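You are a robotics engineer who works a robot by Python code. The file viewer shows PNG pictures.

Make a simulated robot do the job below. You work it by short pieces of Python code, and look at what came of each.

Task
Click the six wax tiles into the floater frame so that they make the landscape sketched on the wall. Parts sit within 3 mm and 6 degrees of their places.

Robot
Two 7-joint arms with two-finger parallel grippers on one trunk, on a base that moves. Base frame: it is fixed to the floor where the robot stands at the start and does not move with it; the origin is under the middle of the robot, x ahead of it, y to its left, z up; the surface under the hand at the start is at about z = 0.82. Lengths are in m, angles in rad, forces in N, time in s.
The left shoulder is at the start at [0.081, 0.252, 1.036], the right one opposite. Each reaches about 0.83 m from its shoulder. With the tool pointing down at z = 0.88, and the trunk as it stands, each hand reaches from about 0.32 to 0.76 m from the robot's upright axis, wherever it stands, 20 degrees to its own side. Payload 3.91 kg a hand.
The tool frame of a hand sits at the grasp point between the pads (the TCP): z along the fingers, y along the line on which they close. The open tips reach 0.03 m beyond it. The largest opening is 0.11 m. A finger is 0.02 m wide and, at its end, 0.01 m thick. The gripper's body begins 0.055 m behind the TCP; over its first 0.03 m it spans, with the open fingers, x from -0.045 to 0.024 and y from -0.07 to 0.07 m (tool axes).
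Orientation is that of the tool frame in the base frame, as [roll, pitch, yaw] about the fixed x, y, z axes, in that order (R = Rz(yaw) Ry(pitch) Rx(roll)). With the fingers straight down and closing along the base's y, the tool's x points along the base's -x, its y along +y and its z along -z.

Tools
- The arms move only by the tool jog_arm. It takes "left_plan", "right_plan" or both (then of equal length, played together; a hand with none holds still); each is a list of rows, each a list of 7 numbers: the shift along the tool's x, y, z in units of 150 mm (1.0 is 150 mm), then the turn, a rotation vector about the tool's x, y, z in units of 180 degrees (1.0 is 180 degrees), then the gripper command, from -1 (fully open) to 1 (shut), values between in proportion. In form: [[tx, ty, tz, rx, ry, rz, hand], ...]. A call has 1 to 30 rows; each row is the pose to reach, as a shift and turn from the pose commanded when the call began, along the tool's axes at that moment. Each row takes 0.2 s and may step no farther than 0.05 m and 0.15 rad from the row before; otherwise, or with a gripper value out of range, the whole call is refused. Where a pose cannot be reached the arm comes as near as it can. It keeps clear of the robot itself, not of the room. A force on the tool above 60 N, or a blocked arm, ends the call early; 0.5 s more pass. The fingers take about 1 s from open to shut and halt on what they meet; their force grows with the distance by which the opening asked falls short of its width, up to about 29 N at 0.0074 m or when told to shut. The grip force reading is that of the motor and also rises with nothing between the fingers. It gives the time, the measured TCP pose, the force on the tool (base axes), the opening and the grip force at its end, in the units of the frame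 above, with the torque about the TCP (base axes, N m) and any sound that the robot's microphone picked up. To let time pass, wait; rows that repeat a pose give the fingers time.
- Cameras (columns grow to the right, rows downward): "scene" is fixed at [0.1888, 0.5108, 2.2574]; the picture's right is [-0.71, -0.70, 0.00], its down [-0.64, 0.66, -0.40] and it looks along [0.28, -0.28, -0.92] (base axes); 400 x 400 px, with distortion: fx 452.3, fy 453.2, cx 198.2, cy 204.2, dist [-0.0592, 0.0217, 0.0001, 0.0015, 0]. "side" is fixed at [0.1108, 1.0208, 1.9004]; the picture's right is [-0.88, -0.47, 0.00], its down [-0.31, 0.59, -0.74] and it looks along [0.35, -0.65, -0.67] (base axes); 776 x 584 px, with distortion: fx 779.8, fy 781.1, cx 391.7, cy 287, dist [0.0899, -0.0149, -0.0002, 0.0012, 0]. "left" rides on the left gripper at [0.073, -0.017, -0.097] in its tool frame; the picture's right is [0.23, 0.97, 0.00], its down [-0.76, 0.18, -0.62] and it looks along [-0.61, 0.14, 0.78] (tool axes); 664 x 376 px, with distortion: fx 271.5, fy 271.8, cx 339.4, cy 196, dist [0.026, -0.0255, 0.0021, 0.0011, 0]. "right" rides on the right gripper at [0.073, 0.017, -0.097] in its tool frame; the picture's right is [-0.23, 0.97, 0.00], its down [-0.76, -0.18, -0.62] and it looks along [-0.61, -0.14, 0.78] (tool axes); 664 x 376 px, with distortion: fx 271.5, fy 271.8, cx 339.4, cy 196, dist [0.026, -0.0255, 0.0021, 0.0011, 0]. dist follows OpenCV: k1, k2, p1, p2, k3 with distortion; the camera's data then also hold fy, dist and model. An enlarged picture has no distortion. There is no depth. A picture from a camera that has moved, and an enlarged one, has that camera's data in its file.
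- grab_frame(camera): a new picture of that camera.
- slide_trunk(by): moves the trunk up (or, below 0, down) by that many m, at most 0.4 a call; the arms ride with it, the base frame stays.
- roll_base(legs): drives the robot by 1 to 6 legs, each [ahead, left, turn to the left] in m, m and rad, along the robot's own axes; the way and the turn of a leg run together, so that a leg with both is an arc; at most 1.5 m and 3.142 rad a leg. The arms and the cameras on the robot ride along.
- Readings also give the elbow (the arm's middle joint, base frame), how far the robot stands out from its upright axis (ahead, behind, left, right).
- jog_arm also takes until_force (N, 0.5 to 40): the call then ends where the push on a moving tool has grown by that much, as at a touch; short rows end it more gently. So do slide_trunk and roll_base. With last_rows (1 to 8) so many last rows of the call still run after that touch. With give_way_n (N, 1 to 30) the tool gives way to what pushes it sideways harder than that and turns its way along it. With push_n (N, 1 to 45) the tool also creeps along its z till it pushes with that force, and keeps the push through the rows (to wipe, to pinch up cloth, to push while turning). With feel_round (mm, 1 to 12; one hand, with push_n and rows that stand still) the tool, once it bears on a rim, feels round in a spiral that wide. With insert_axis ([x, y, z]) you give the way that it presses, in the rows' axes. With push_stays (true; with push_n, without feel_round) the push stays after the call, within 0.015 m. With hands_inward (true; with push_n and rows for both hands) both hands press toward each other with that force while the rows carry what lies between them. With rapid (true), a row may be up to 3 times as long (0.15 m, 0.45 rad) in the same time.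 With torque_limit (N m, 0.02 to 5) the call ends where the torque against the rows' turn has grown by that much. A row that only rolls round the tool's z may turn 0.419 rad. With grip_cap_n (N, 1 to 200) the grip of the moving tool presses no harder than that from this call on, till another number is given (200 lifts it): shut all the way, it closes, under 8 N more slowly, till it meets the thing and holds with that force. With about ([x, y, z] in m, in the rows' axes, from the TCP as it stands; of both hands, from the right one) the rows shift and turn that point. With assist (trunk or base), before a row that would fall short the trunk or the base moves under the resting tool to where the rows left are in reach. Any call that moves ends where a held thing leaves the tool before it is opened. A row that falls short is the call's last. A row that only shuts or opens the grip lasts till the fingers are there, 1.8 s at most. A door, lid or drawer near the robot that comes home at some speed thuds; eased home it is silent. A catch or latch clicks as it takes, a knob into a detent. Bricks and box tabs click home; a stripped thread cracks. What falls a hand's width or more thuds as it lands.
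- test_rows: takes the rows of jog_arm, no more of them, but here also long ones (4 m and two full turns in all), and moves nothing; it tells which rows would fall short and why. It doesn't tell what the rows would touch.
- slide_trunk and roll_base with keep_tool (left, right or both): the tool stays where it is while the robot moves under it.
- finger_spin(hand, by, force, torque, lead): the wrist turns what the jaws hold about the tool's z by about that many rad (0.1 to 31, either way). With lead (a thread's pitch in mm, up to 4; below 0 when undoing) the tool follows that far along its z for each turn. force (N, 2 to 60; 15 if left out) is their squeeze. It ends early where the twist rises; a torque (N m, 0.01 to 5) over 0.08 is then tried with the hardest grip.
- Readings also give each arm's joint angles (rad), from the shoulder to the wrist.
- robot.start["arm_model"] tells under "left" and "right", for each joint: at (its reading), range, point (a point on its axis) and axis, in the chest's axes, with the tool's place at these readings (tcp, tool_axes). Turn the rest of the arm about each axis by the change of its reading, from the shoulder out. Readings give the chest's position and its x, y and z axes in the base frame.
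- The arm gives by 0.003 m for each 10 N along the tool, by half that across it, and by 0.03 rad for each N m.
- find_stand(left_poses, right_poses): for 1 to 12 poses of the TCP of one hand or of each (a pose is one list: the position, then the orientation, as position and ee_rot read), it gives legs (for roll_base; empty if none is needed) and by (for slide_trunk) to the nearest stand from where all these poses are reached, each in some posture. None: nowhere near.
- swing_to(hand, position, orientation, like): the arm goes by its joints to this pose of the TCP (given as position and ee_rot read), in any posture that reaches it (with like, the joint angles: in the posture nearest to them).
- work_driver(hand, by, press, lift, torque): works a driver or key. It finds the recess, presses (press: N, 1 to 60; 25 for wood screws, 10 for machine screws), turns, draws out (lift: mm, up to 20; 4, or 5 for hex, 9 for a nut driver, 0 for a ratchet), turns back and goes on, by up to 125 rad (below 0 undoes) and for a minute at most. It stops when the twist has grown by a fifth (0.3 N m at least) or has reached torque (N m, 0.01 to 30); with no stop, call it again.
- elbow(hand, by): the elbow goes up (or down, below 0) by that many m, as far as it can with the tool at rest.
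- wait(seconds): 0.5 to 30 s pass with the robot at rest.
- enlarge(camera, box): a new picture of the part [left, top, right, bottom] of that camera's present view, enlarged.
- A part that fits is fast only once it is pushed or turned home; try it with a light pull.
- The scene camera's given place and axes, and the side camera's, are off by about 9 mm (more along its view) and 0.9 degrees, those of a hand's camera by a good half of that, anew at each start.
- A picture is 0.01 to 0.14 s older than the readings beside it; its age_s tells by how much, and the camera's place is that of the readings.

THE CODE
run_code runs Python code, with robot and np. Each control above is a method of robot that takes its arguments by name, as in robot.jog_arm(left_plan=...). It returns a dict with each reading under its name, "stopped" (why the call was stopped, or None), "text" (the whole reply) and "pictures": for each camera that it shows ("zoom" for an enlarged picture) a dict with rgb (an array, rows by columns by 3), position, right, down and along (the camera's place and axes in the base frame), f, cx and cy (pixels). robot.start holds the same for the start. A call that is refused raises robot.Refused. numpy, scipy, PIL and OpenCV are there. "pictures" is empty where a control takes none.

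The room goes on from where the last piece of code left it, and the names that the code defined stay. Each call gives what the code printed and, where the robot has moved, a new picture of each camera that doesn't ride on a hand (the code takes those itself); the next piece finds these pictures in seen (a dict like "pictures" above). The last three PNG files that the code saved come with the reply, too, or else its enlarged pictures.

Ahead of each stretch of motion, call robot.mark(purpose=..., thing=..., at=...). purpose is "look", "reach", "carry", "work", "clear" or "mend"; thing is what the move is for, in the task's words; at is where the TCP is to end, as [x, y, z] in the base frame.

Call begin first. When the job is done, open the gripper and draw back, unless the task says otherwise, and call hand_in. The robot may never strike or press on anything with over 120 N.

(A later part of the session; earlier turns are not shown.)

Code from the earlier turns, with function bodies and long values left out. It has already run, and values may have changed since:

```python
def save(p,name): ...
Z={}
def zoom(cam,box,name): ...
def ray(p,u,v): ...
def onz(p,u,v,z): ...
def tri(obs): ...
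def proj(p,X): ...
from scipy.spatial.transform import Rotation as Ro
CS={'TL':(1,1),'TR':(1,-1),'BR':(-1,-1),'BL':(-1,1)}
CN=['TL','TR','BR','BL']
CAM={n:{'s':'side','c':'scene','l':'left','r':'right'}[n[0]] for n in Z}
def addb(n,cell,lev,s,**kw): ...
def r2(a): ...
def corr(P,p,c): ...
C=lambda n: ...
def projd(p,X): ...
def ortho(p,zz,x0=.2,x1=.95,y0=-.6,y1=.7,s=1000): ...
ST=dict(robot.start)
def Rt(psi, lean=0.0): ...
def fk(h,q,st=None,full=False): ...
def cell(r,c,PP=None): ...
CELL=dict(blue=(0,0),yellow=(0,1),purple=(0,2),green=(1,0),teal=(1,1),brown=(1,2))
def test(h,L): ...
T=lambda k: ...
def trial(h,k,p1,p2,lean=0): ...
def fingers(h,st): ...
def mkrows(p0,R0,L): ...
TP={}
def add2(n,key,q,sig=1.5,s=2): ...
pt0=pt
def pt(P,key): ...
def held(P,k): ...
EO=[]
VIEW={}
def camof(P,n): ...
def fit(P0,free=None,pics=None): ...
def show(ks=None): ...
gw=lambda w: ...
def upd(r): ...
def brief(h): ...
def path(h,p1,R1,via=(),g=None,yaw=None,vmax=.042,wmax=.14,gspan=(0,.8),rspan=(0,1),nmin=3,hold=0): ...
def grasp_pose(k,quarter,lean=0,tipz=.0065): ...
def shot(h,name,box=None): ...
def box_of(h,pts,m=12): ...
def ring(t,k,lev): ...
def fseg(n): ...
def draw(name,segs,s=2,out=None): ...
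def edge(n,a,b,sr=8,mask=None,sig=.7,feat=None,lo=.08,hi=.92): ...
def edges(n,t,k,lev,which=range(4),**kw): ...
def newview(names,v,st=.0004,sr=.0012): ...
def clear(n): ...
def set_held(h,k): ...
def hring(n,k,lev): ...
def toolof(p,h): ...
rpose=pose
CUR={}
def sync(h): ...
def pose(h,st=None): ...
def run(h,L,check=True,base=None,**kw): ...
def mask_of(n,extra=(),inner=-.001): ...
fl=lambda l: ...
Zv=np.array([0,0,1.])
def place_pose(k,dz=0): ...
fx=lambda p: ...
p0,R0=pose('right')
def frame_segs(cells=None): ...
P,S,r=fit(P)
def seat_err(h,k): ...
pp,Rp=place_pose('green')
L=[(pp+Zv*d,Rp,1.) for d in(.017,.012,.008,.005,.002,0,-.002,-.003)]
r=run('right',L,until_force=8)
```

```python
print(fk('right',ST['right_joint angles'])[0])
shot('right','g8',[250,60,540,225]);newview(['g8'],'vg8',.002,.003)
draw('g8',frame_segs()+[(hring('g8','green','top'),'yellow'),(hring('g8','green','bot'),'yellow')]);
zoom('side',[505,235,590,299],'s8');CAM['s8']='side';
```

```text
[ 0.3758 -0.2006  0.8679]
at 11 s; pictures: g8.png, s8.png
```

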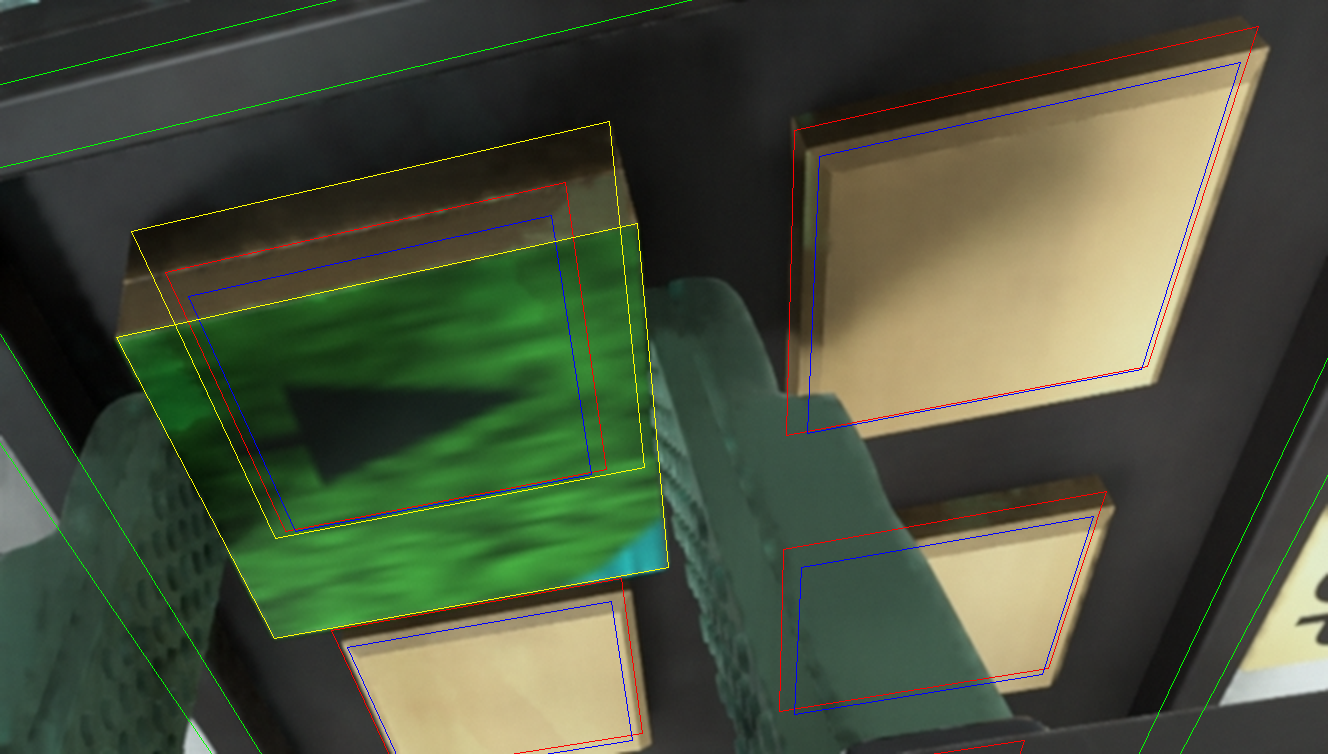

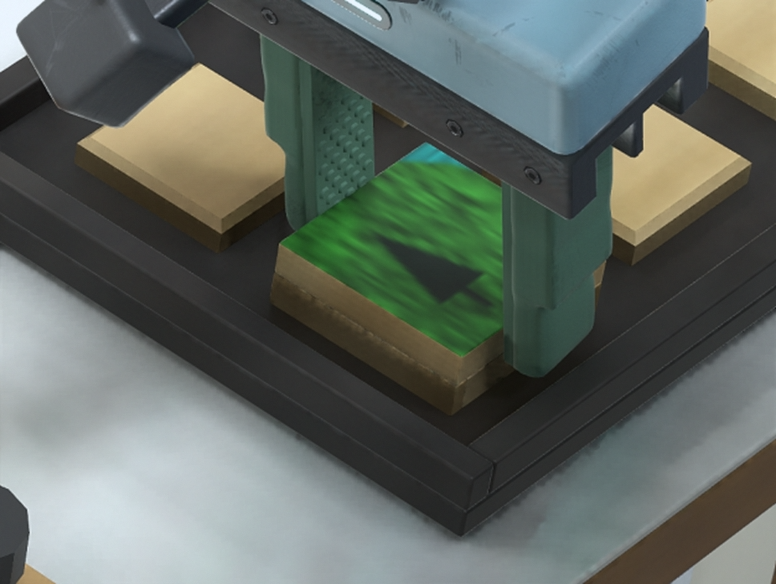

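```python
addb('g8',(0,0),'sh',2,BL=(806,152),TL=(1270,46),TR=(1157,382));addb('g8',(0,0),'top',2,BL=(832,173),TL=(1250,81));addb('g8',(0,0),'base',2,TL=(1242,16),BL=(792,119))
addb('g8',(0,1),'sh',2,TL=(1115,506));addb('g8',(1,1),'sh',2,TL=(632,591),BL=(341,641))
def fitview(v,pics,extra=()):
    global P
    P,_,r=fit(P,[v+str(i) for i in range(6)]+list(extra),pics);print(v,np.array([P[v+str(i)] for i in range(6)]),'rms',np.sqrt(np.mean(r**2)).round(2))
def true_tool(n):
    a=corr(P,Z[n],CAM[n]);b=camof(P,n);Ma=np.array([a['right'],a['down'],a['along']]).T;Mb=np.array([b['right'],b['down'],b['along']]).T
    D=Ro.from_matrix(Mb@Ma.T).as_matrix();return b['position']+D@(TP[n][0]-a['position']),D@TP[n][1]
fitview('vg8',['g8']);CUR['right']=true_tool('g8');print(CUR['right'][0]);seat_err('right','green')
draw('s8',frame_segs(),s=1)
p0,R0=pose('right')
robot.mark(purpose='work',thing='green wax tile',at=fx(p0))
r=run('right',[(p0+Zv*d,R0,1.) for d in(.001,.002,.002,.002)],until_force=4);seat_err('right','green')
zoom('side',[505,235,590,299],'s9');CAM['s9']='side';draw('s9',frame_segs(),s=1);
```

```text
vg8 [-0.0011 -0.0015 -0.0005  0.0014 -0.0018 -0.0001] rms 0.51
[ 0.3762 -0.1995  0.8667]
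tile bottom vs seat mm [0.17 0.15 0.07] rot deg [ 0.05  0.11 -0.16]
4 rows; at [ 0.3768 -0.202   0.87  ] err [ 0.0006 -0.0025  0.0013] [ 0.0032 -0.0026  0.0002]
t 11.6 stop None right [0.3758, -0.2007, 0.8695] [3.138, 0.247, 1.227] F [0.0, 0.6, -3.7] M [0.19, 0.09, -0.04] w 0.0514 gf 28.7 q [2.417, 0.752, -1.784, 2.274, -1.391, 1.663, 0.262] elb [0.3344, -0.455, 1.0967] base [-0.0031, 0.0064, 0.003] chest [0.0649, -0.0006, 1.0464]
{'left_mean force': [-0.4, -0.22, 0.18], 'right_mean force': [-0.44, -0.3, -3.73], "right joints allow a turn about the tool's z of": [2.793, -3.316]}
tile bottom vs seat mm [ 0.86 -2.2   3.36] rot deg [ 0.23 -0.04 -0.15]
at 12 s; pictures: scene, side, s8.png, s9.png
```

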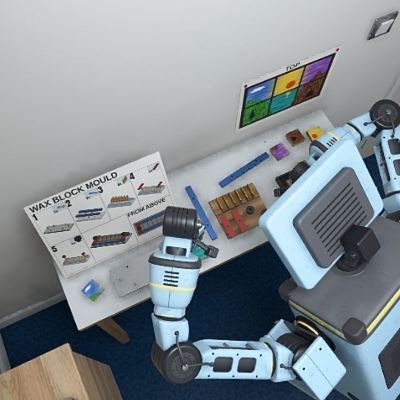

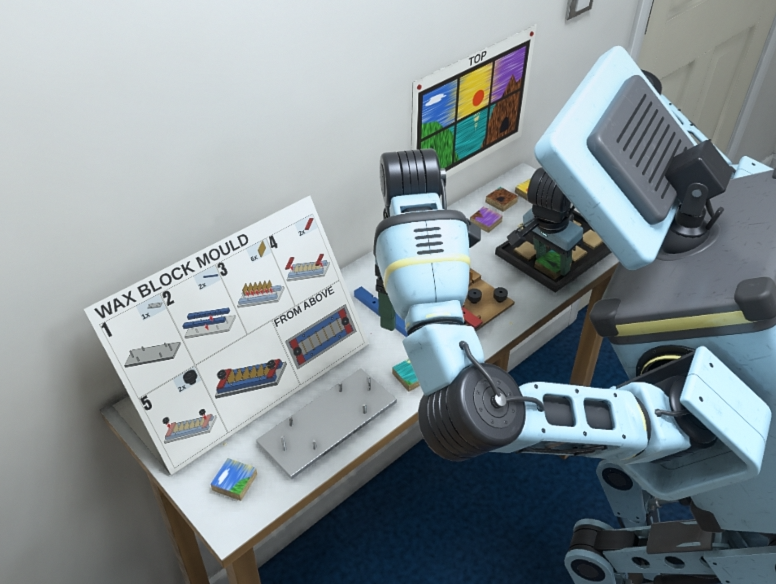

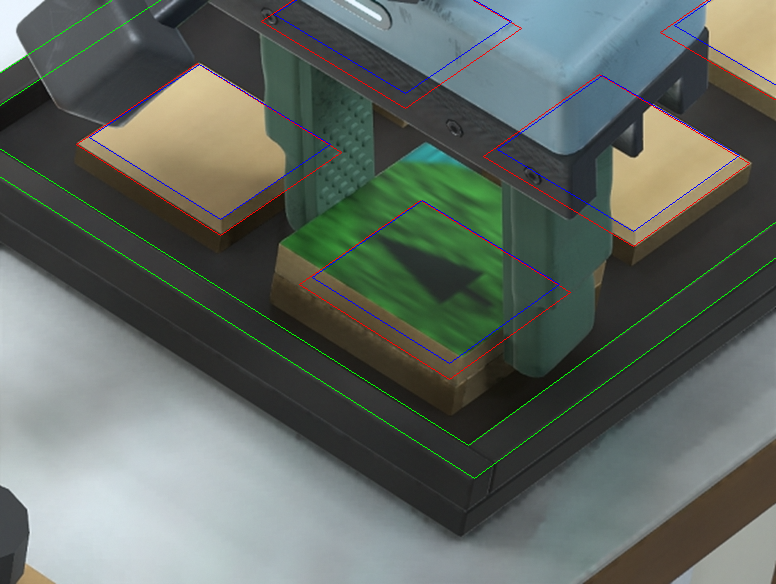

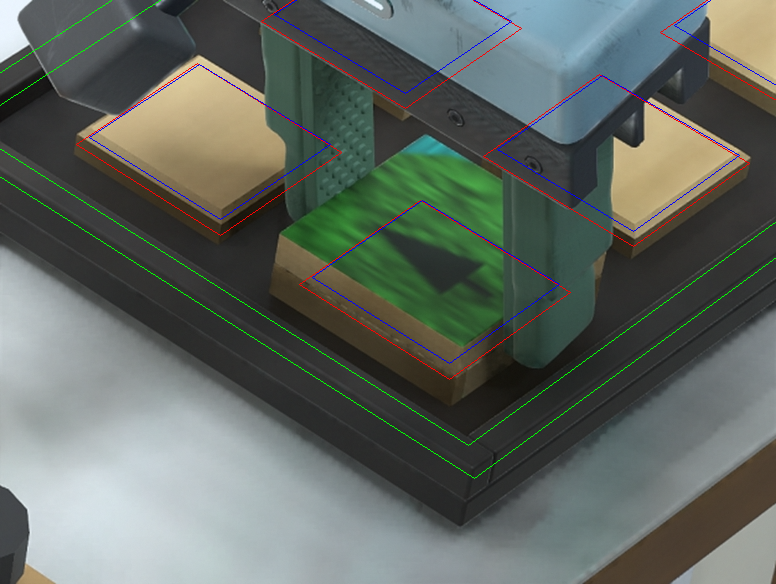

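```python
def sync(h):
    a=toolof(robot.grab_frame(camera=h)['pictures'][h],h);b=rpose(h);c=fk(h,ST[h+'_joint angles'])
    CUR[h]=((a[0]+b[0]+c[0])/3,Ro.from_matrix([a[1],b[1],c[1]]).mean().as_matrix())
def release(h,k,back,upv):
    p0,R0=pose(h);p1=p0-Zv*back;g=gw(.0565)
    robot.mark(purpose='clear',thing=k+' wax tile',at=fx(p1+upv))
    L=[(p1,R0,1.),(p1,R0,1.),(p1,R0,g),(p1,R0,g)]+[(p1+upv*f,R0,g) for f in(.15,.45,.8,1)]
    return run(h,L)
r=release('right','green',.0025,Zv*.035)
def seated(k,lev='top'):
    return [np.r_[cell(*CELL[k])+r2(P['fa'])@(np.array(CS[c])*P['ts']),P['zf']+(P['th'] if lev=='top' else 0)] for c in CN+['TL']]
zoom('side',[490,205,610,295],'s10');CAM['s10']='side';draw('s10',frame_segs([(0,0),(0,1),(1,1),(1,2),(0,2)])+[(seated('green'),'yellow')],s=1);
shot('right','g9',[250,30,540,225]);draw('g9',frame_segs([(0,0),(0,1),(1,1),(1,2),(0,2)])+[(seated('green'),'yellow')]);
```

```text
8 rows; at [ 0.376  -0.1996  0.9022] err [-0.0008  0.0024 -0.0003] [-0.0076  0.0022  0.0045]
t 13.5 stop None right [0.3758, -0.1994, 0.9025] [3.137, 0.254, 1.233] F [0.6, 0.2, 0.2] M [0.01, -0.01, 0.03] w 0.056 gf 0.0 q [2.468, 0.747, -1.728, 2.257, -1.304, 1.719, 0.25] elb [0.3347, -0.4551, 1.1123] base [-0.0031, 0.0064, 0.003] chest [0.0647, -0.0005, 1.0464]
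{"right joints allow a turn about the tool's z of": [2.793, -3.316]}
at 14 s; pictures: scene, side, s10.png, g9.png
```

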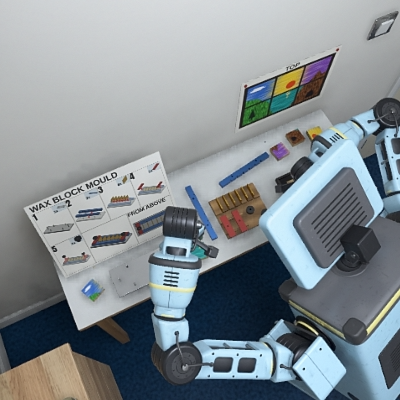

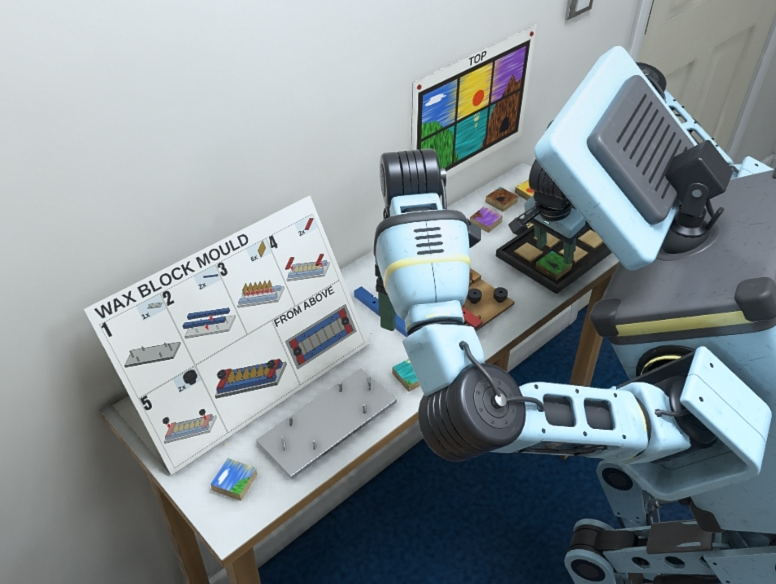

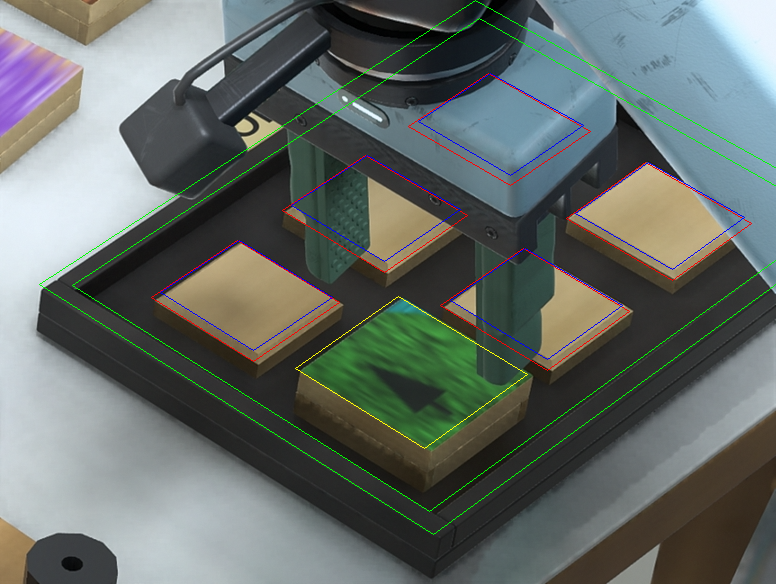

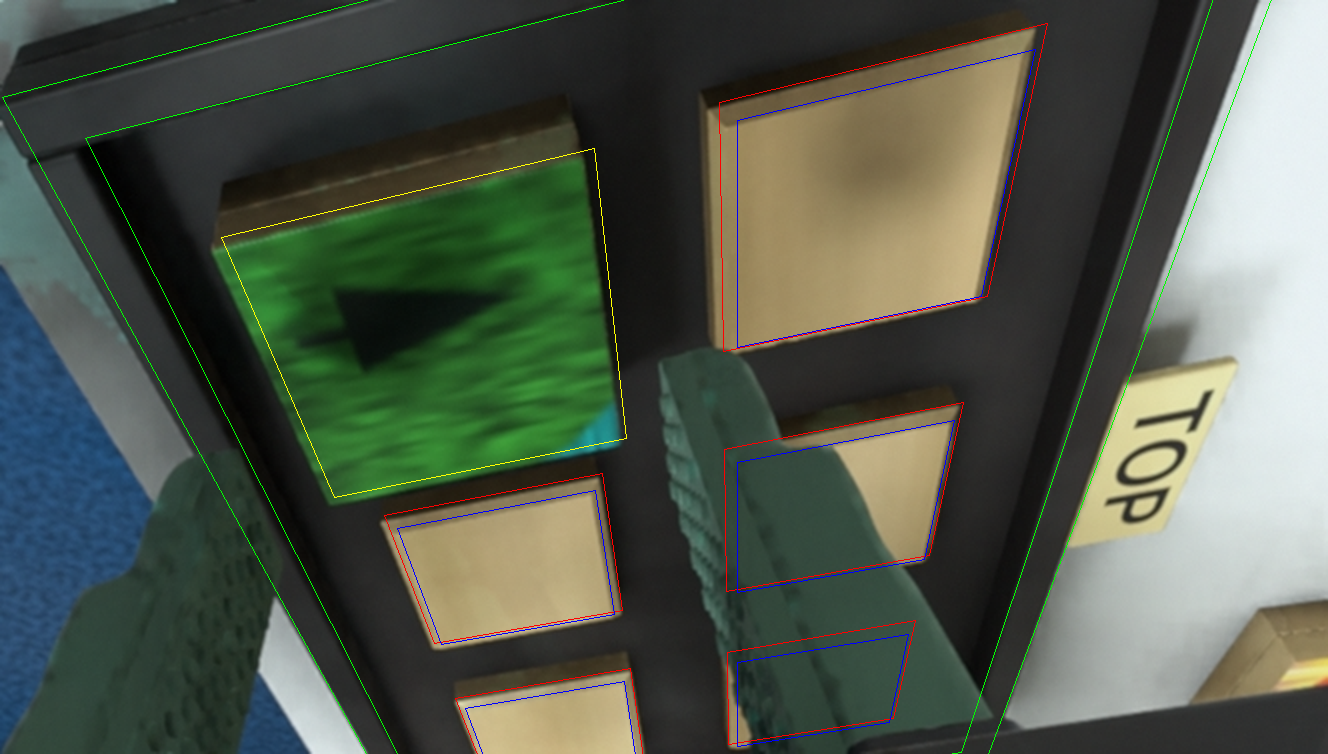

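```python
pt1=pt
def pt(P,key):
    if key[0]=='seat':
        return np.r_[cell(*CELL[key[1]],P)+r2(P['fa'])@(np.array(CS[key[2]])*P['ts']),P['zf']+(P['th'] if key[3]=='top' else 0)]
    return pt1(P,key)
DONE=['green']
def frame_edges(n,sr,heldk=None,extra=()):
    EO[:]=[e for e in EO if not(e[0]==n and e[1][0] in('boss','seat'))]
    ex=list(extra)+([hring(n,heldk,'top')+hring(n,heldk,'bot')] if heldk else [])
    m1=mask_of(n,ex);m2=mask_of(n,ex+[seated(k)+seated(k,'bot') for k in DONE]);cp=camof(P,n)['position'];cnt=0
    for k,c in CELL.items():
        if k in DONE: cnt+=sum(e is not None for e in edges(n,'seat',k,'top',sr=sr,mask=m1,sig=1.2));continue
        for i in range(4):
            a,b,t=pt(P,('boss',c,CN[i],'sh')),pt(P,('boss',c,CN[(i+1)%4],'sh')),pt(P,('boss',c,CN[i],'top'))
            nn=np.cross(b-a,t-a);nn*=np.sign(nn[2]);lev='sh' if nn@(cp-a)>0 else 'top'
            cnt+=edges(n,'boss',c,lev,[i],sr=sr,mask=m2)[0] is not None
    return cnt
def all_segs(): return frame_segs([c for k,c in CELL.items() if k not in DONE] or [(9,9)])+[(seated(k),'yellow') for k in DONE]
def hand_hulls(h):
    t,R=pose(h);bx=lambda xs,ys,zs:[t+R@np.array([x,y,z]) for x in xs for y in ys for z in zs];s=1 if h=='right' else -1
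    return [bx((-.03,.03),(-.05,.05),(-.055,.04)),bx((-.047,.027),(-.07,.07),(-.05,-.25)),bx((.02,.105),(s*.017-.03,s*.017+.03),(-.075,-.14))]
def side_frame(n,hands=()):
    global P
    zoom('side',[490,205,610,295],n);CAM[n]='side'
    # the head hides the upper right of this view
    c=camof(P,n);head=[onz(c,u,v,1.) for u,v in[(520,-5),(790,-5),(790,320),(745,275)]]
    ex=[head]+sum([hand_hulls(h) for h in hands],[])
    for sr in(6,3):
        k=frame_edges(n,sr,extra=ex);P,_,r=fit(P,['fx','fy','fa'],[n])
    print('frame',k,'edges',np.array([P['fx'],P['fy'],P['fa']]),'rms',np.sqrt(np.mean(r**2)).round(2));draw(n,all_segs(),s=1)
def near_edge(n,k):
    cp=camof(P,n)['position'];R_=hring(n,k,'bot');return int(np.argmin([np.linalg.norm((R_[i]+R_[i+1])/2-cp) for i in range(4)]))
def fit_held(h,k,n):
    global P
    shot(h,n,[250,85,450,220] if h=='right' else [228,85,428,220])
    for sr in(14,5):
        clear(n);e=edges(n,'held',(n,k),'top',sr=sr)+edges(n,'held',(n,k),'bot',[near_edge(n,k)],sr=sr)
        P,_,r=fit(P,[k+'h%d'%i for i in range(6)],[n])
    print('held',np.array([P[k+'h%d'%i] for i in range(6)]),sum(x is not None for x in e),'rms',np.sqrt(np.mean(r**2)).round(2))
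    draw(n,[(hring(n,k,'top'),'red'),(hring(n,k,'bot'),'yellow')]+fseg(n))
pg,Rg=grasp_pose('yellow',0,0,.006);p0,R0=pose('right')
L=path('right',pg,Rg,via=[p0+Zv*.04+(pg-p0)*.2,pg+Zv*.09,pg+Zv*.07,pg+Zv*.05],g=gw(.072),rspan=(0,.75),hold=1)+[(pg,Rg,1.)]*2
print(np.array([l[0] for l in L]))
robot.mark(purpose='reach',thing='yellow wax tile',at=fx(pg))
r=run('right',L)
set_held('right','yellow');fit_held('right','yellow','y1');side_frame('s11')
zoom('side',[470,110,590,220],'s12');
```

```text
[[ 0.3833 -0.2131  0.9086]
 [ 0.3985 -0.2413  0.9169]
 [ 0.4178 -0.2774  0.9238]
 [ 0.4373 -0.3137  0.9281]
 [ 0.4569 -0.3502  0.9303]
 [ 0.4765 -0.3867  0.9294]
 [ 0.4958 -0.4226  0.9219]
 [ 0.5072 -0.4437  0.8941]
 [ 0.5078 -0.4449  0.8683]
 [ 0.5078 -0.4449  0.8553]
 [ 0.5078 -0.4449  0.8553]
 [ 0.5078 -0.4449  0.8553]
 [ 0.5078 -0.4449  0.8553]]
13 rows; at [ 0.5067 -0.446   0.858 ] err [-0.0011 -0.0011  0.0027] [-0.0022 -0.0008 -0.0008]
t 16.8 stop None right [0.5069, -0.446, 0.8576] [3.14, 0.003, 1.163] F [0.7, 0.9, 0.4] M [-0.01, 0.01, 0.02] w 0.0514 gf 28.9 q [2.344, 1.23, -1.761, 1.7, -1.515, 1.545, -0.698] elb [0.2196, -0.5552, 1.0532] base [-0.0031, 0.0064, 0.003] chest [0.0639, -0.0004, 1.0464]
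{'left_mean force': [-0.26, 0.1, 0.07], 'right_mean force': [-0.16, -0.21, 0.04], "right joints allow a turn about the tool's z of": [3.665, -2.269]}
held nominal [0.0015 0.0005 0.0212]
held [ 0.0008 -0.0001  0.0213 -0.0039  0.0016 -0.0027] 5 rms 0.22
frame 23 edges [ 0.3816 -0.2799 -0.3334] rms 0.28
at 17 s; pictures: scene, side, y1.png, s11.png, s12.png
```

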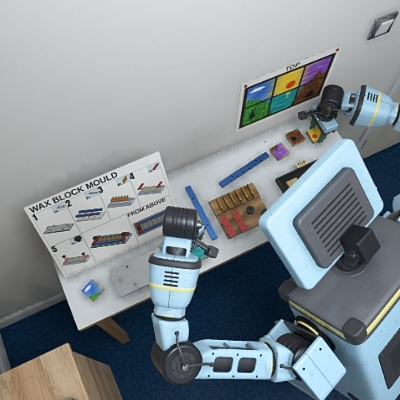

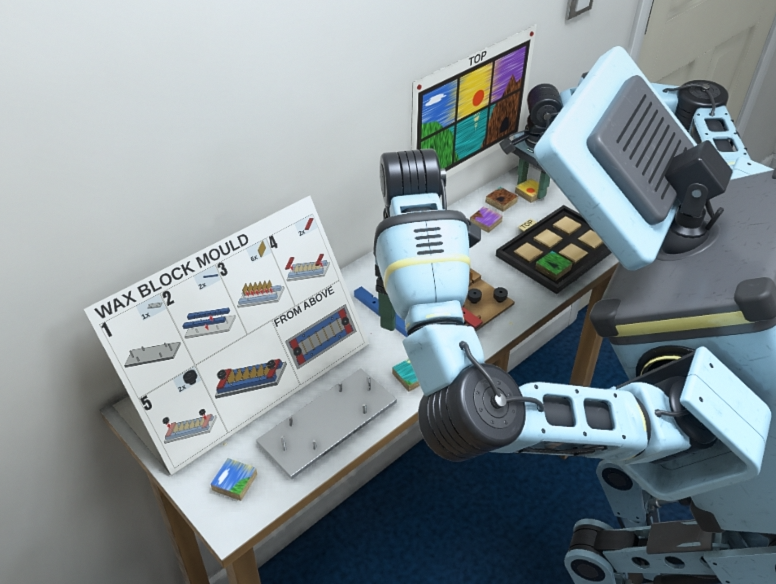

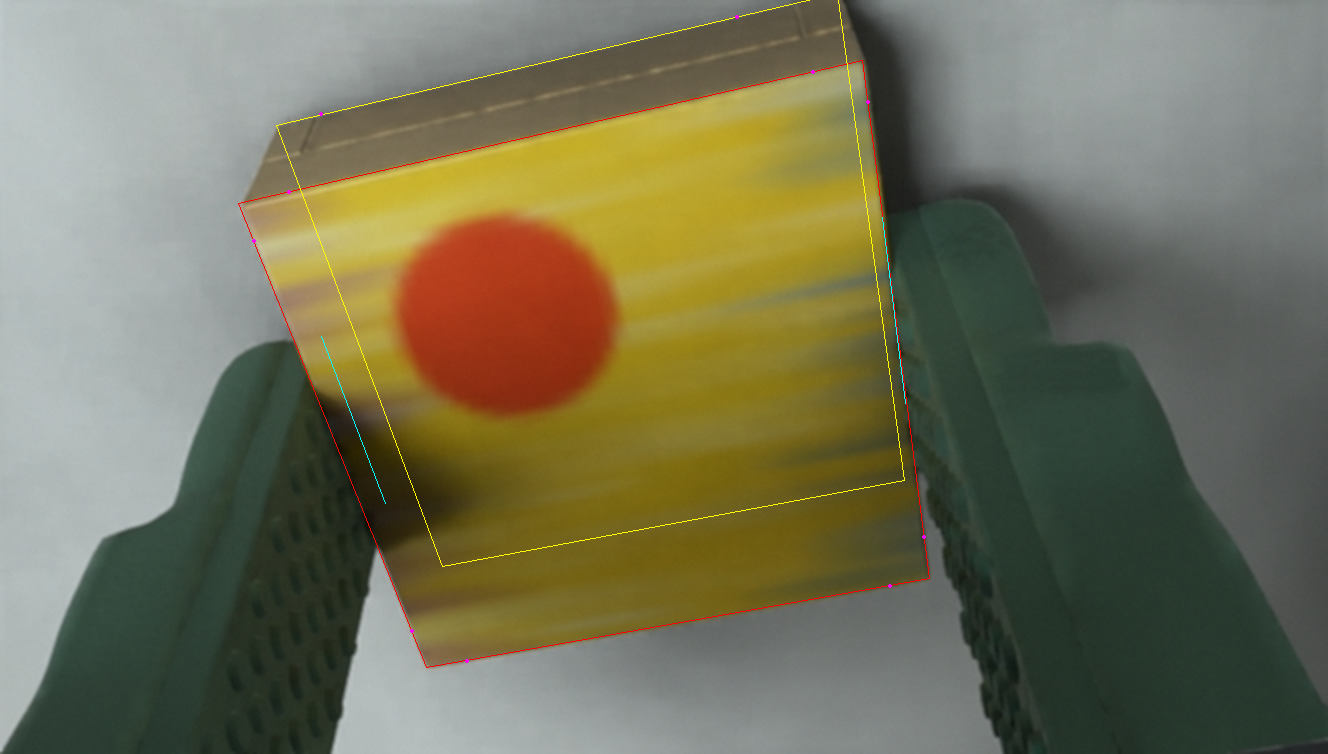

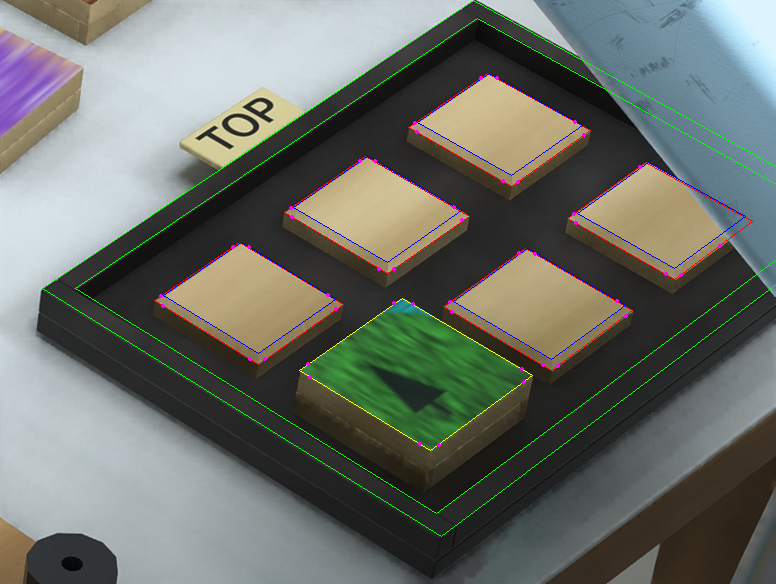

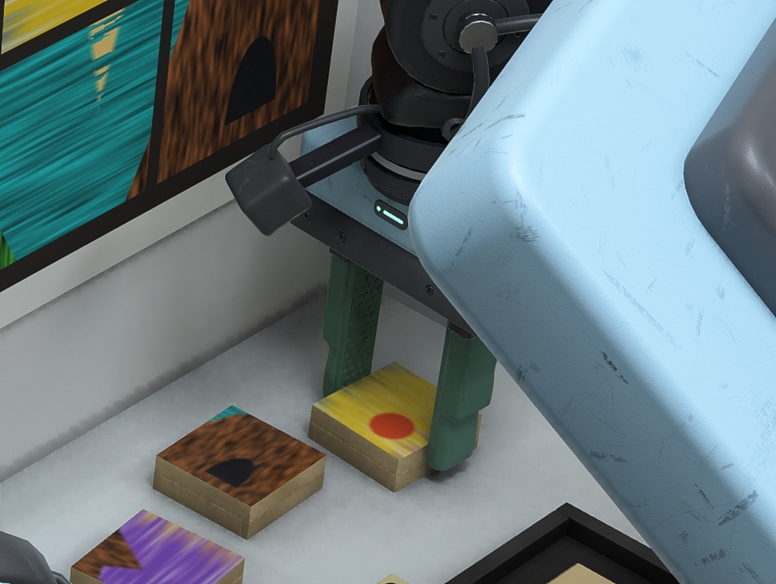

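```python
def carry(h,k,lift=.07,yaw=None,dz=.02,via=None,rspan=(.1,.95)):
    pp,Rp=place_pose(k,dz);p0,R0=pose(h)
    L=path(h,pp,Rp,via=via or [p0+Zv*lift,p0+Zv*lift,pp+Zv*.04,pp+Zv*.035],rspan=rspan,yaw=yaw,hold=1)
    robot.mark(purpose='carry',thing=k+' wax tile',at=fx(place_pose(k)[0]))
    return run(h,L)
def locate(h,k,n,box=None,srs=(12,5,3)):
    global P
    shot(h,n,box or [150,20,540,240]);v='v'+n;newview([n],v,.0015,.004)
    for sr in srs:
        clear(n);c=frame_edges(n,sr,k);edges(n,'held',(n,k),'top',sr=4);edges(n,'held',(n,k),'bot',[near_edge(n,k)],sr=3)
        P,_,r=fit(P,[v+str(i) for i in range(6)],[n])
    print(c,'edges',np.array([P[v+str(i)] for i in range(6)]),'rms',np.sqrt(np.mean(r**2)).round(2),'held res',r[-16:-6].round(1))
    t=true_tool(n);print('tool by picture - by readings',t[0]-pose(h)[0]);CUR[h]=t
    draw(n,all_segs()+[(hring(n,k,'top'),'cyan')]);return seat_err(h,k)
r=carry('right','yellow');locate('right','yellow','y2');
```

```text
16 rows; at [ 0.4145 -0.2905  0.8861] err [ 0.0009  0.0003 -0.0012] [-0.0002 -0.0026 -0.0031]
t 20.2 stop None right [0.4139, -0.2903, 0.8867] [-3.14, 0.007, 2.802] F [-0.3, -0.7, 0.6] M [0.01, 0.02, 0.02] w 0.0514 gf 29.0 q [2.388, 1.155, -1.681, 2.229, -1.447, 1.592, -1.731] elb [0.2386, -0.5446, 1.0642] base [-0.0031, 0.0064, 0.003] chest [0.0651, -0.0002, 1.0433]
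{"right joints allow a turn about the tool's z of": [4.712, -1.222]}
12 edges [ 0.0003 -0.0003  0.001   0.0087 -0.0019  0.0002] rms 0.95 held res [-1.  -1.   1.   1.  -2.3 -1.3 -0.4  1.7 -2.  -2. ]
tool by picture - by readings [-0.0004  0.0003 -0.0016]
tile bottom vs seat mm [ 0.25  0.74 17.2 ] rot deg [ 0.19  0.32 -0.26]
at 20 s; pictures: scene, side, y2.png
```

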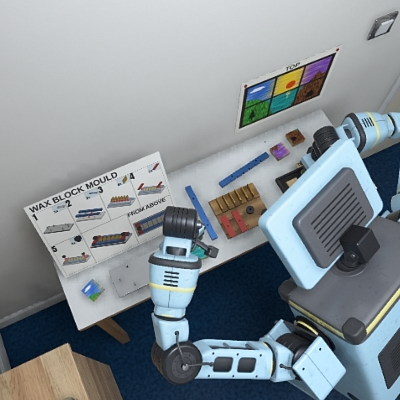

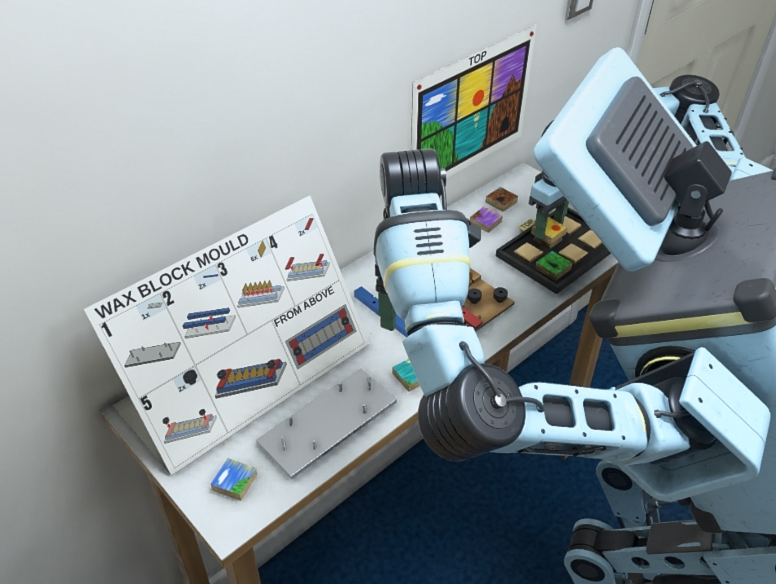

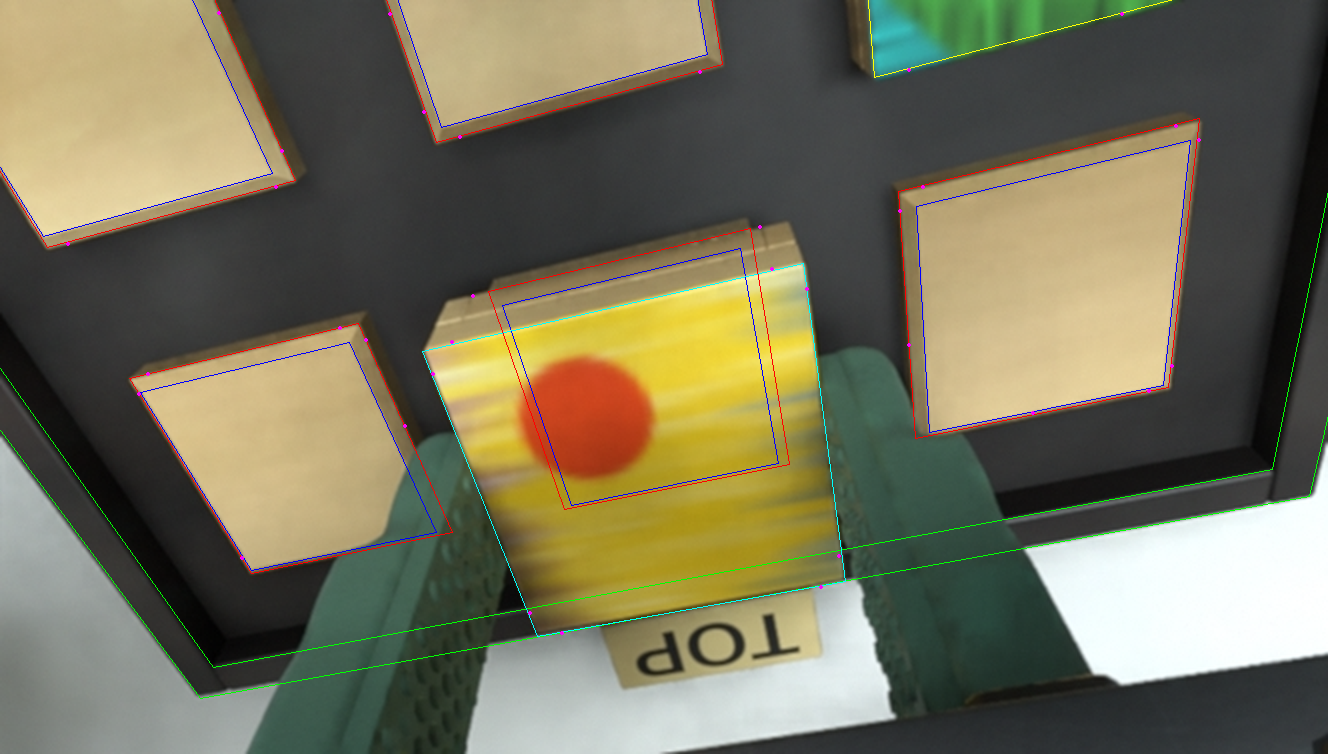

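```python
def true_tool(n,PP=None):
    PP=PP or P
    if n not in VIEW: return TP[n][:2]
    a=corr(PP,Z[n],CAM[n]);b=camof(PP,n);Ma=np.array([a['right'],a['down'],a['along']]).T;Mb=np.array([b['right'],b['down'],b['along']]).T
    D=Mb@np.linalg.inv(Ma);return b['position']+D@(TP[n][0]-a['position']),D@TP[n][1]
def pt(P,key):
    if key[0]=='fing':
        p,R=true_tool(key[1],P);w=TP[key[1]][2];return p+R@np.array([key[2]*P['fw'],key[3]*(w/2+P['fo']),P['fz']])
    if key[0]=='held':
        n,k=key[1];p,R=true_tool(n,P);t,Rh=held(P,k);s=np.array(CS[key[2]],float)
        return p+R@(t+Rh@np.r_[s*P['ts'],0 if key[3]=='top' else -P['th']])
    if key[0]=='seat':
        return np.r_[cell(*CELL[key[1]],P)+r2(P['fa'])@(np.array(CS[key[2]])*P['ts']),P['zf']+(P['th'] if key[3]=='top' else 0)]
    return pt0(P,key)
sync('right');e=locate('right','yellow','y3')
def press(h,k,F=8):
    pp,Rp=place_pose(k);z0=(pose(h)[0]-pp)[2]
    robot.mark(purpose='work',thing=k+' wax tile',at=fx(pp))
    L=[(pp+Zv*d,Rp,1.) for d in(.02,.015,.011,.007,.004,.002,0,-.002,-.004,-.006,-.008) if d<z0-.002]
    r=run(h,L,until_force=F);seat_err(h,k);return r
if np.linalg.norm(e[:2])<.003:
    r=press('right','yellow');locate('right','yellow','y4')
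```

```text
12 edges [ 0.     -0.0017  0.0006  0.0005 -0.0007  0.0008] rms 1.56 held res [-0.  -0.2 -4.3 -4.3 -1.8 -2.1  3.9  5.  -0.4  1.8]
tool by picture - by readings [-0.0009  0.0005 -0.0016]
tile bottom vs seat mm [ 0.11  0.81 17.18] rot deg [ 0.   -0.12 -0.24]
10 rows; at [ 0.4139 -0.2916  0.8683] err [ 0.0003 -0.0008  0.009 ] [0.0046 0.0021 0.0045]
t 22.5 stop stopped in row 9 (right hand): the force on the tool changed by as much as was asked; the commanded pose now lies on the row's line, as far along as the tool got right [0.4146, -0.2901, 0.8686] [3.139, 0.0, 2.808] F [-0.7, 1.3, 0.8] M [0.09, -0.03, 0.0] w 0.0514 gf 28.7 q [2.347, 1.162, -1.709, 2.232, -1.491, 1.552, -1.745] elb [0.24, -0.5461, 1.0608] base [-0.0031, 0.0064, 0.003] chest [0.0639, -0.001, 1.0463]
{"right joints allow a turn about the tool's z of": [4.712, -1.222], 'heard': 'snap', 'stopped in row 9 (right hand)': "the force on the tool changed by as much as was asked; the commanded pose now lies on the row's line, as far along as the tool got"}
tile bottom vs seat mm [ 0.23 -0.61  1.  ] rot deg [0.26 0.12 0.26]
12 edges [ 0.001  -0.0019  0.0006  0.0007 -0.0018  0.0014] rms 1.75 held res [-5.  -5.  -3.6 -3.9  2.5  2.9  1.4  2.9  2.5  2.9]
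tool by picture - by readings [-0.0006  0.0012 -0.0017]
tile bottom vs seat mm [-0.37  0.62 -0.71] rot deg [0.26 0.17 0.13]
at 23 s; pictures: scene, side, y3.png, y4.png
```

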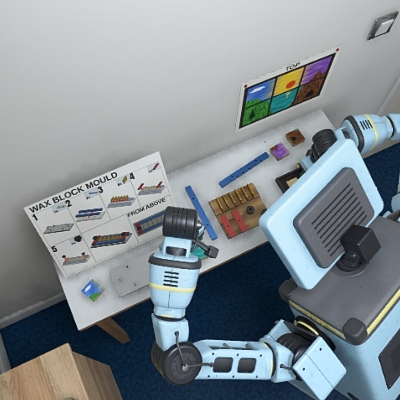

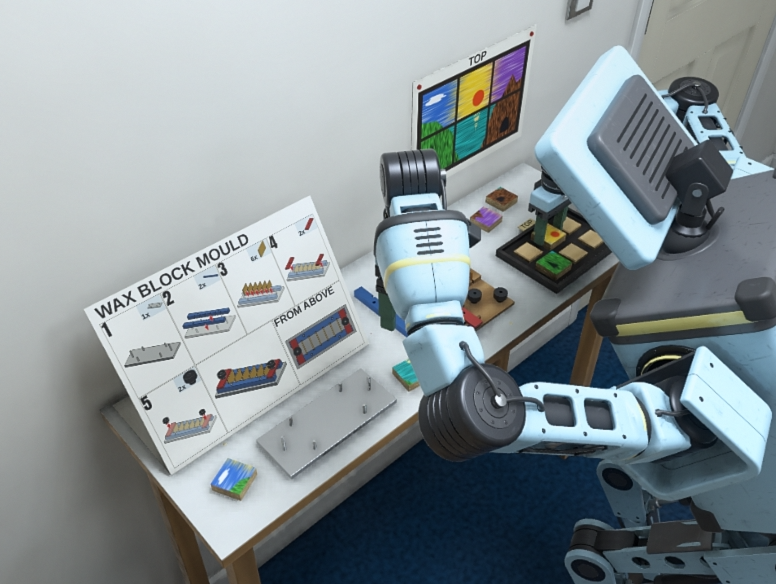

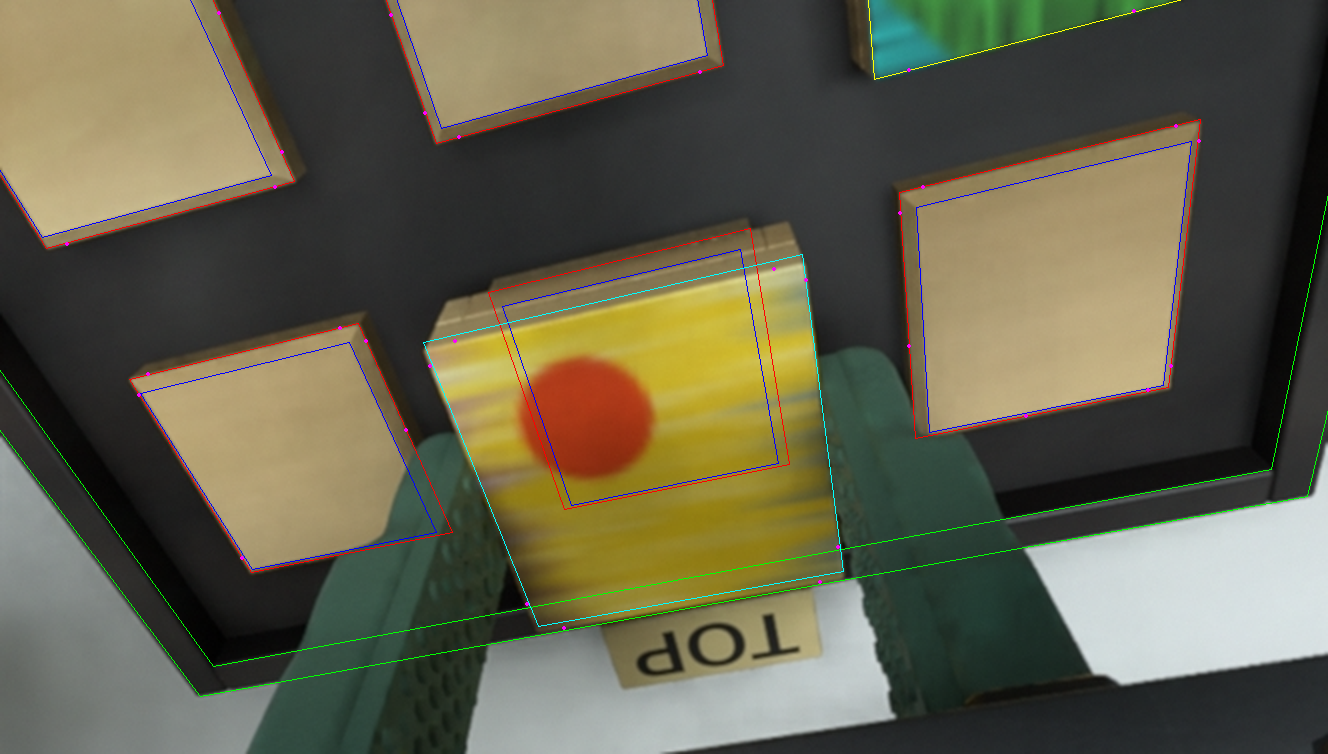

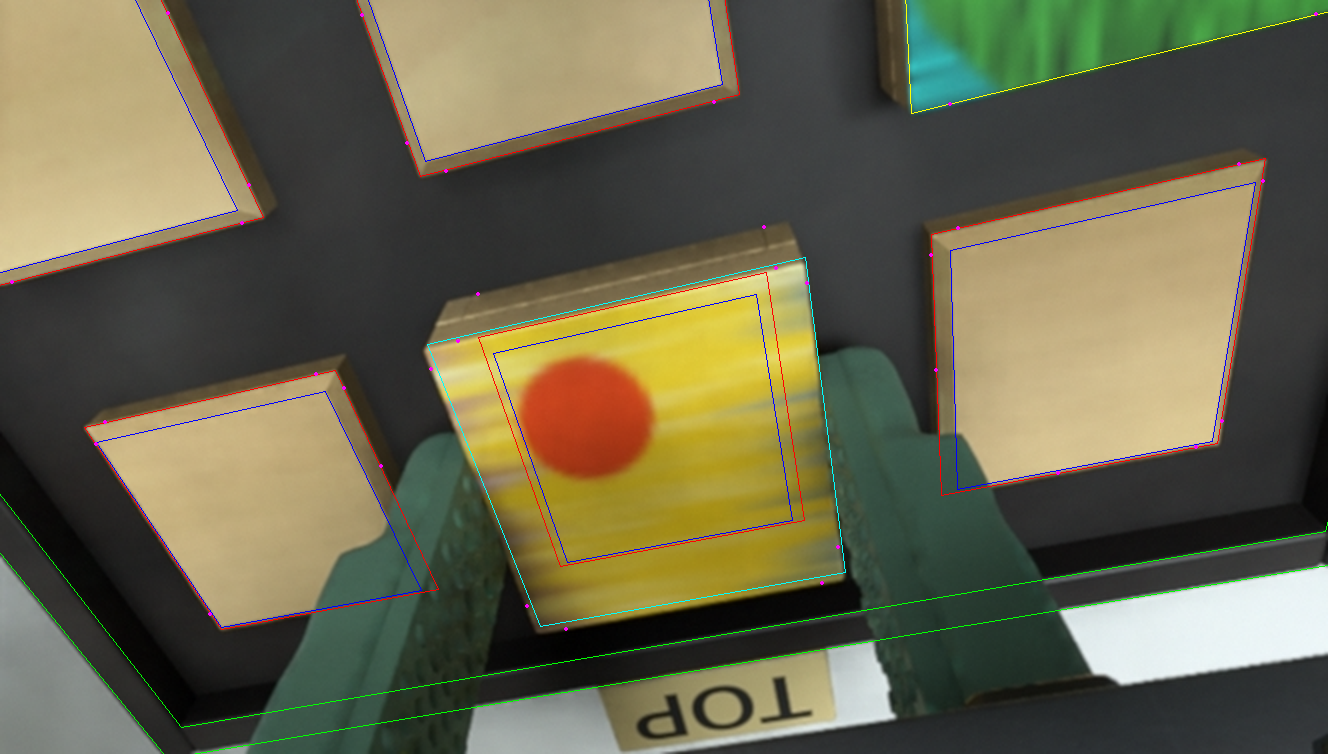

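```python
def shot(h,name,box=None):
    zoom(h,box or [0,0,664,376],name);CAM[name]=h;TP[name]=(*toolof(Z[name],h),ST[h+'_width']);return Z[name]
def pull(h,k,d=.0013):
    p0,R0=pose(h);robot.mark(purpose='work',thing=k+' wax tile',at=fx(p0+Zv*d))
    r=run(h,[(p0+Zv*d,R0,1.)]*3,check=False);return r[h+'_mean force'][2]
fit_held('right','yellow','y5');locate('right','yellow','y6')
f=pull('right','yellow');e=locate('right','yellow','y7')
if f<-1.5 and abs(e[2])<.003:
    DONE.append('yellow');r=release('right','yellow',.0015,Zv*.03)
```

```text
held [ 0.0011  0.      0.0207 -0.0012 -0.0056  0.0012] 5 rms 0.28
12 edges [ 0.001  -0.0019  0.0006  0.0006 -0.0018  0.0014] rms 0.42 held res [-0.4 -0.4  0.  -0.4 -0.4 -0.4  0.4  1.1 -0.4 -0.4]
tool by picture - by readings [ 0.0002 -0.0006  0.0007]
tile bottom vs seat mm [-0.24  0.14  0.61] rot deg [-0.03 -0.22 -0.03]
3 rows; at [ 0.4146 -0.2919  0.8681] err [ 0.0011 -0.001  -0.0005] [-0.0008 -0.0005  0.0011]
t 23.2 stop None right [0.4147, -0.2917, 0.8682] [3.141, 0.001, 2.808] F [-0.7, 0.2, -2.1] M [0.09, 0.06, 0.01] w 0.0514 gf 29.0 q [2.347, 1.162, -1.709, 2.231, -1.492, 1.552, -1.747] elb [0.24, -0.5461, 1.0608] base [-0.0031, 0.0064, 0.003] chest [0.0641, -0.0013, 1.0463]
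{'left_mean force': [-0.11, 0.04, 0.07], 'right_mean force': [-0.95, 0.66, -2.35], "right joints allow a turn about the tool's z of": [4.712, -1.222]}
12 edges [-0.0007 -0.0022  0.0001  0.0012 -0.0015  0.0002] rms 0.41 held res [-0.4 -0.4  0.  -0.4 -0.4 -0.4  0.4  1.1 -0.4 -0.4]
tool by picture - by readings [-0.001   0.001  -0.0008]
tile bottom vs seat mm [-0.24  0.17  0.63] rot deg [-0.06 -0.2  -0.03]
8 rows; at [ 0.4137 -0.2917  0.898 ] err [ 0.0002 -0.0008  0.0021] [-0.0003 -0.0018  0.0009]
t 25.2 stop None right [0.4138, -0.2912, 0.899] [3.141, 0.001, 2.808] F [0.1, -0.4, 0.7] M [-0.01, 0.03, -0.02] w 0.0561 gf 0.0 q [2.393, 1.157, -1.658, 2.222, -1.422, 1.613, -1.745] elb [0.2382, -0.5419, 1.0701] base [-0.0031, 0.0064, 0.003] chest [0.064, -0.0012, 1.0463]
{"right joints allow a turn about the tool's z of": [4.712, -1.222]}
at 25 s; pictures: scene, side, y5.png, y6.png, y7.png
```

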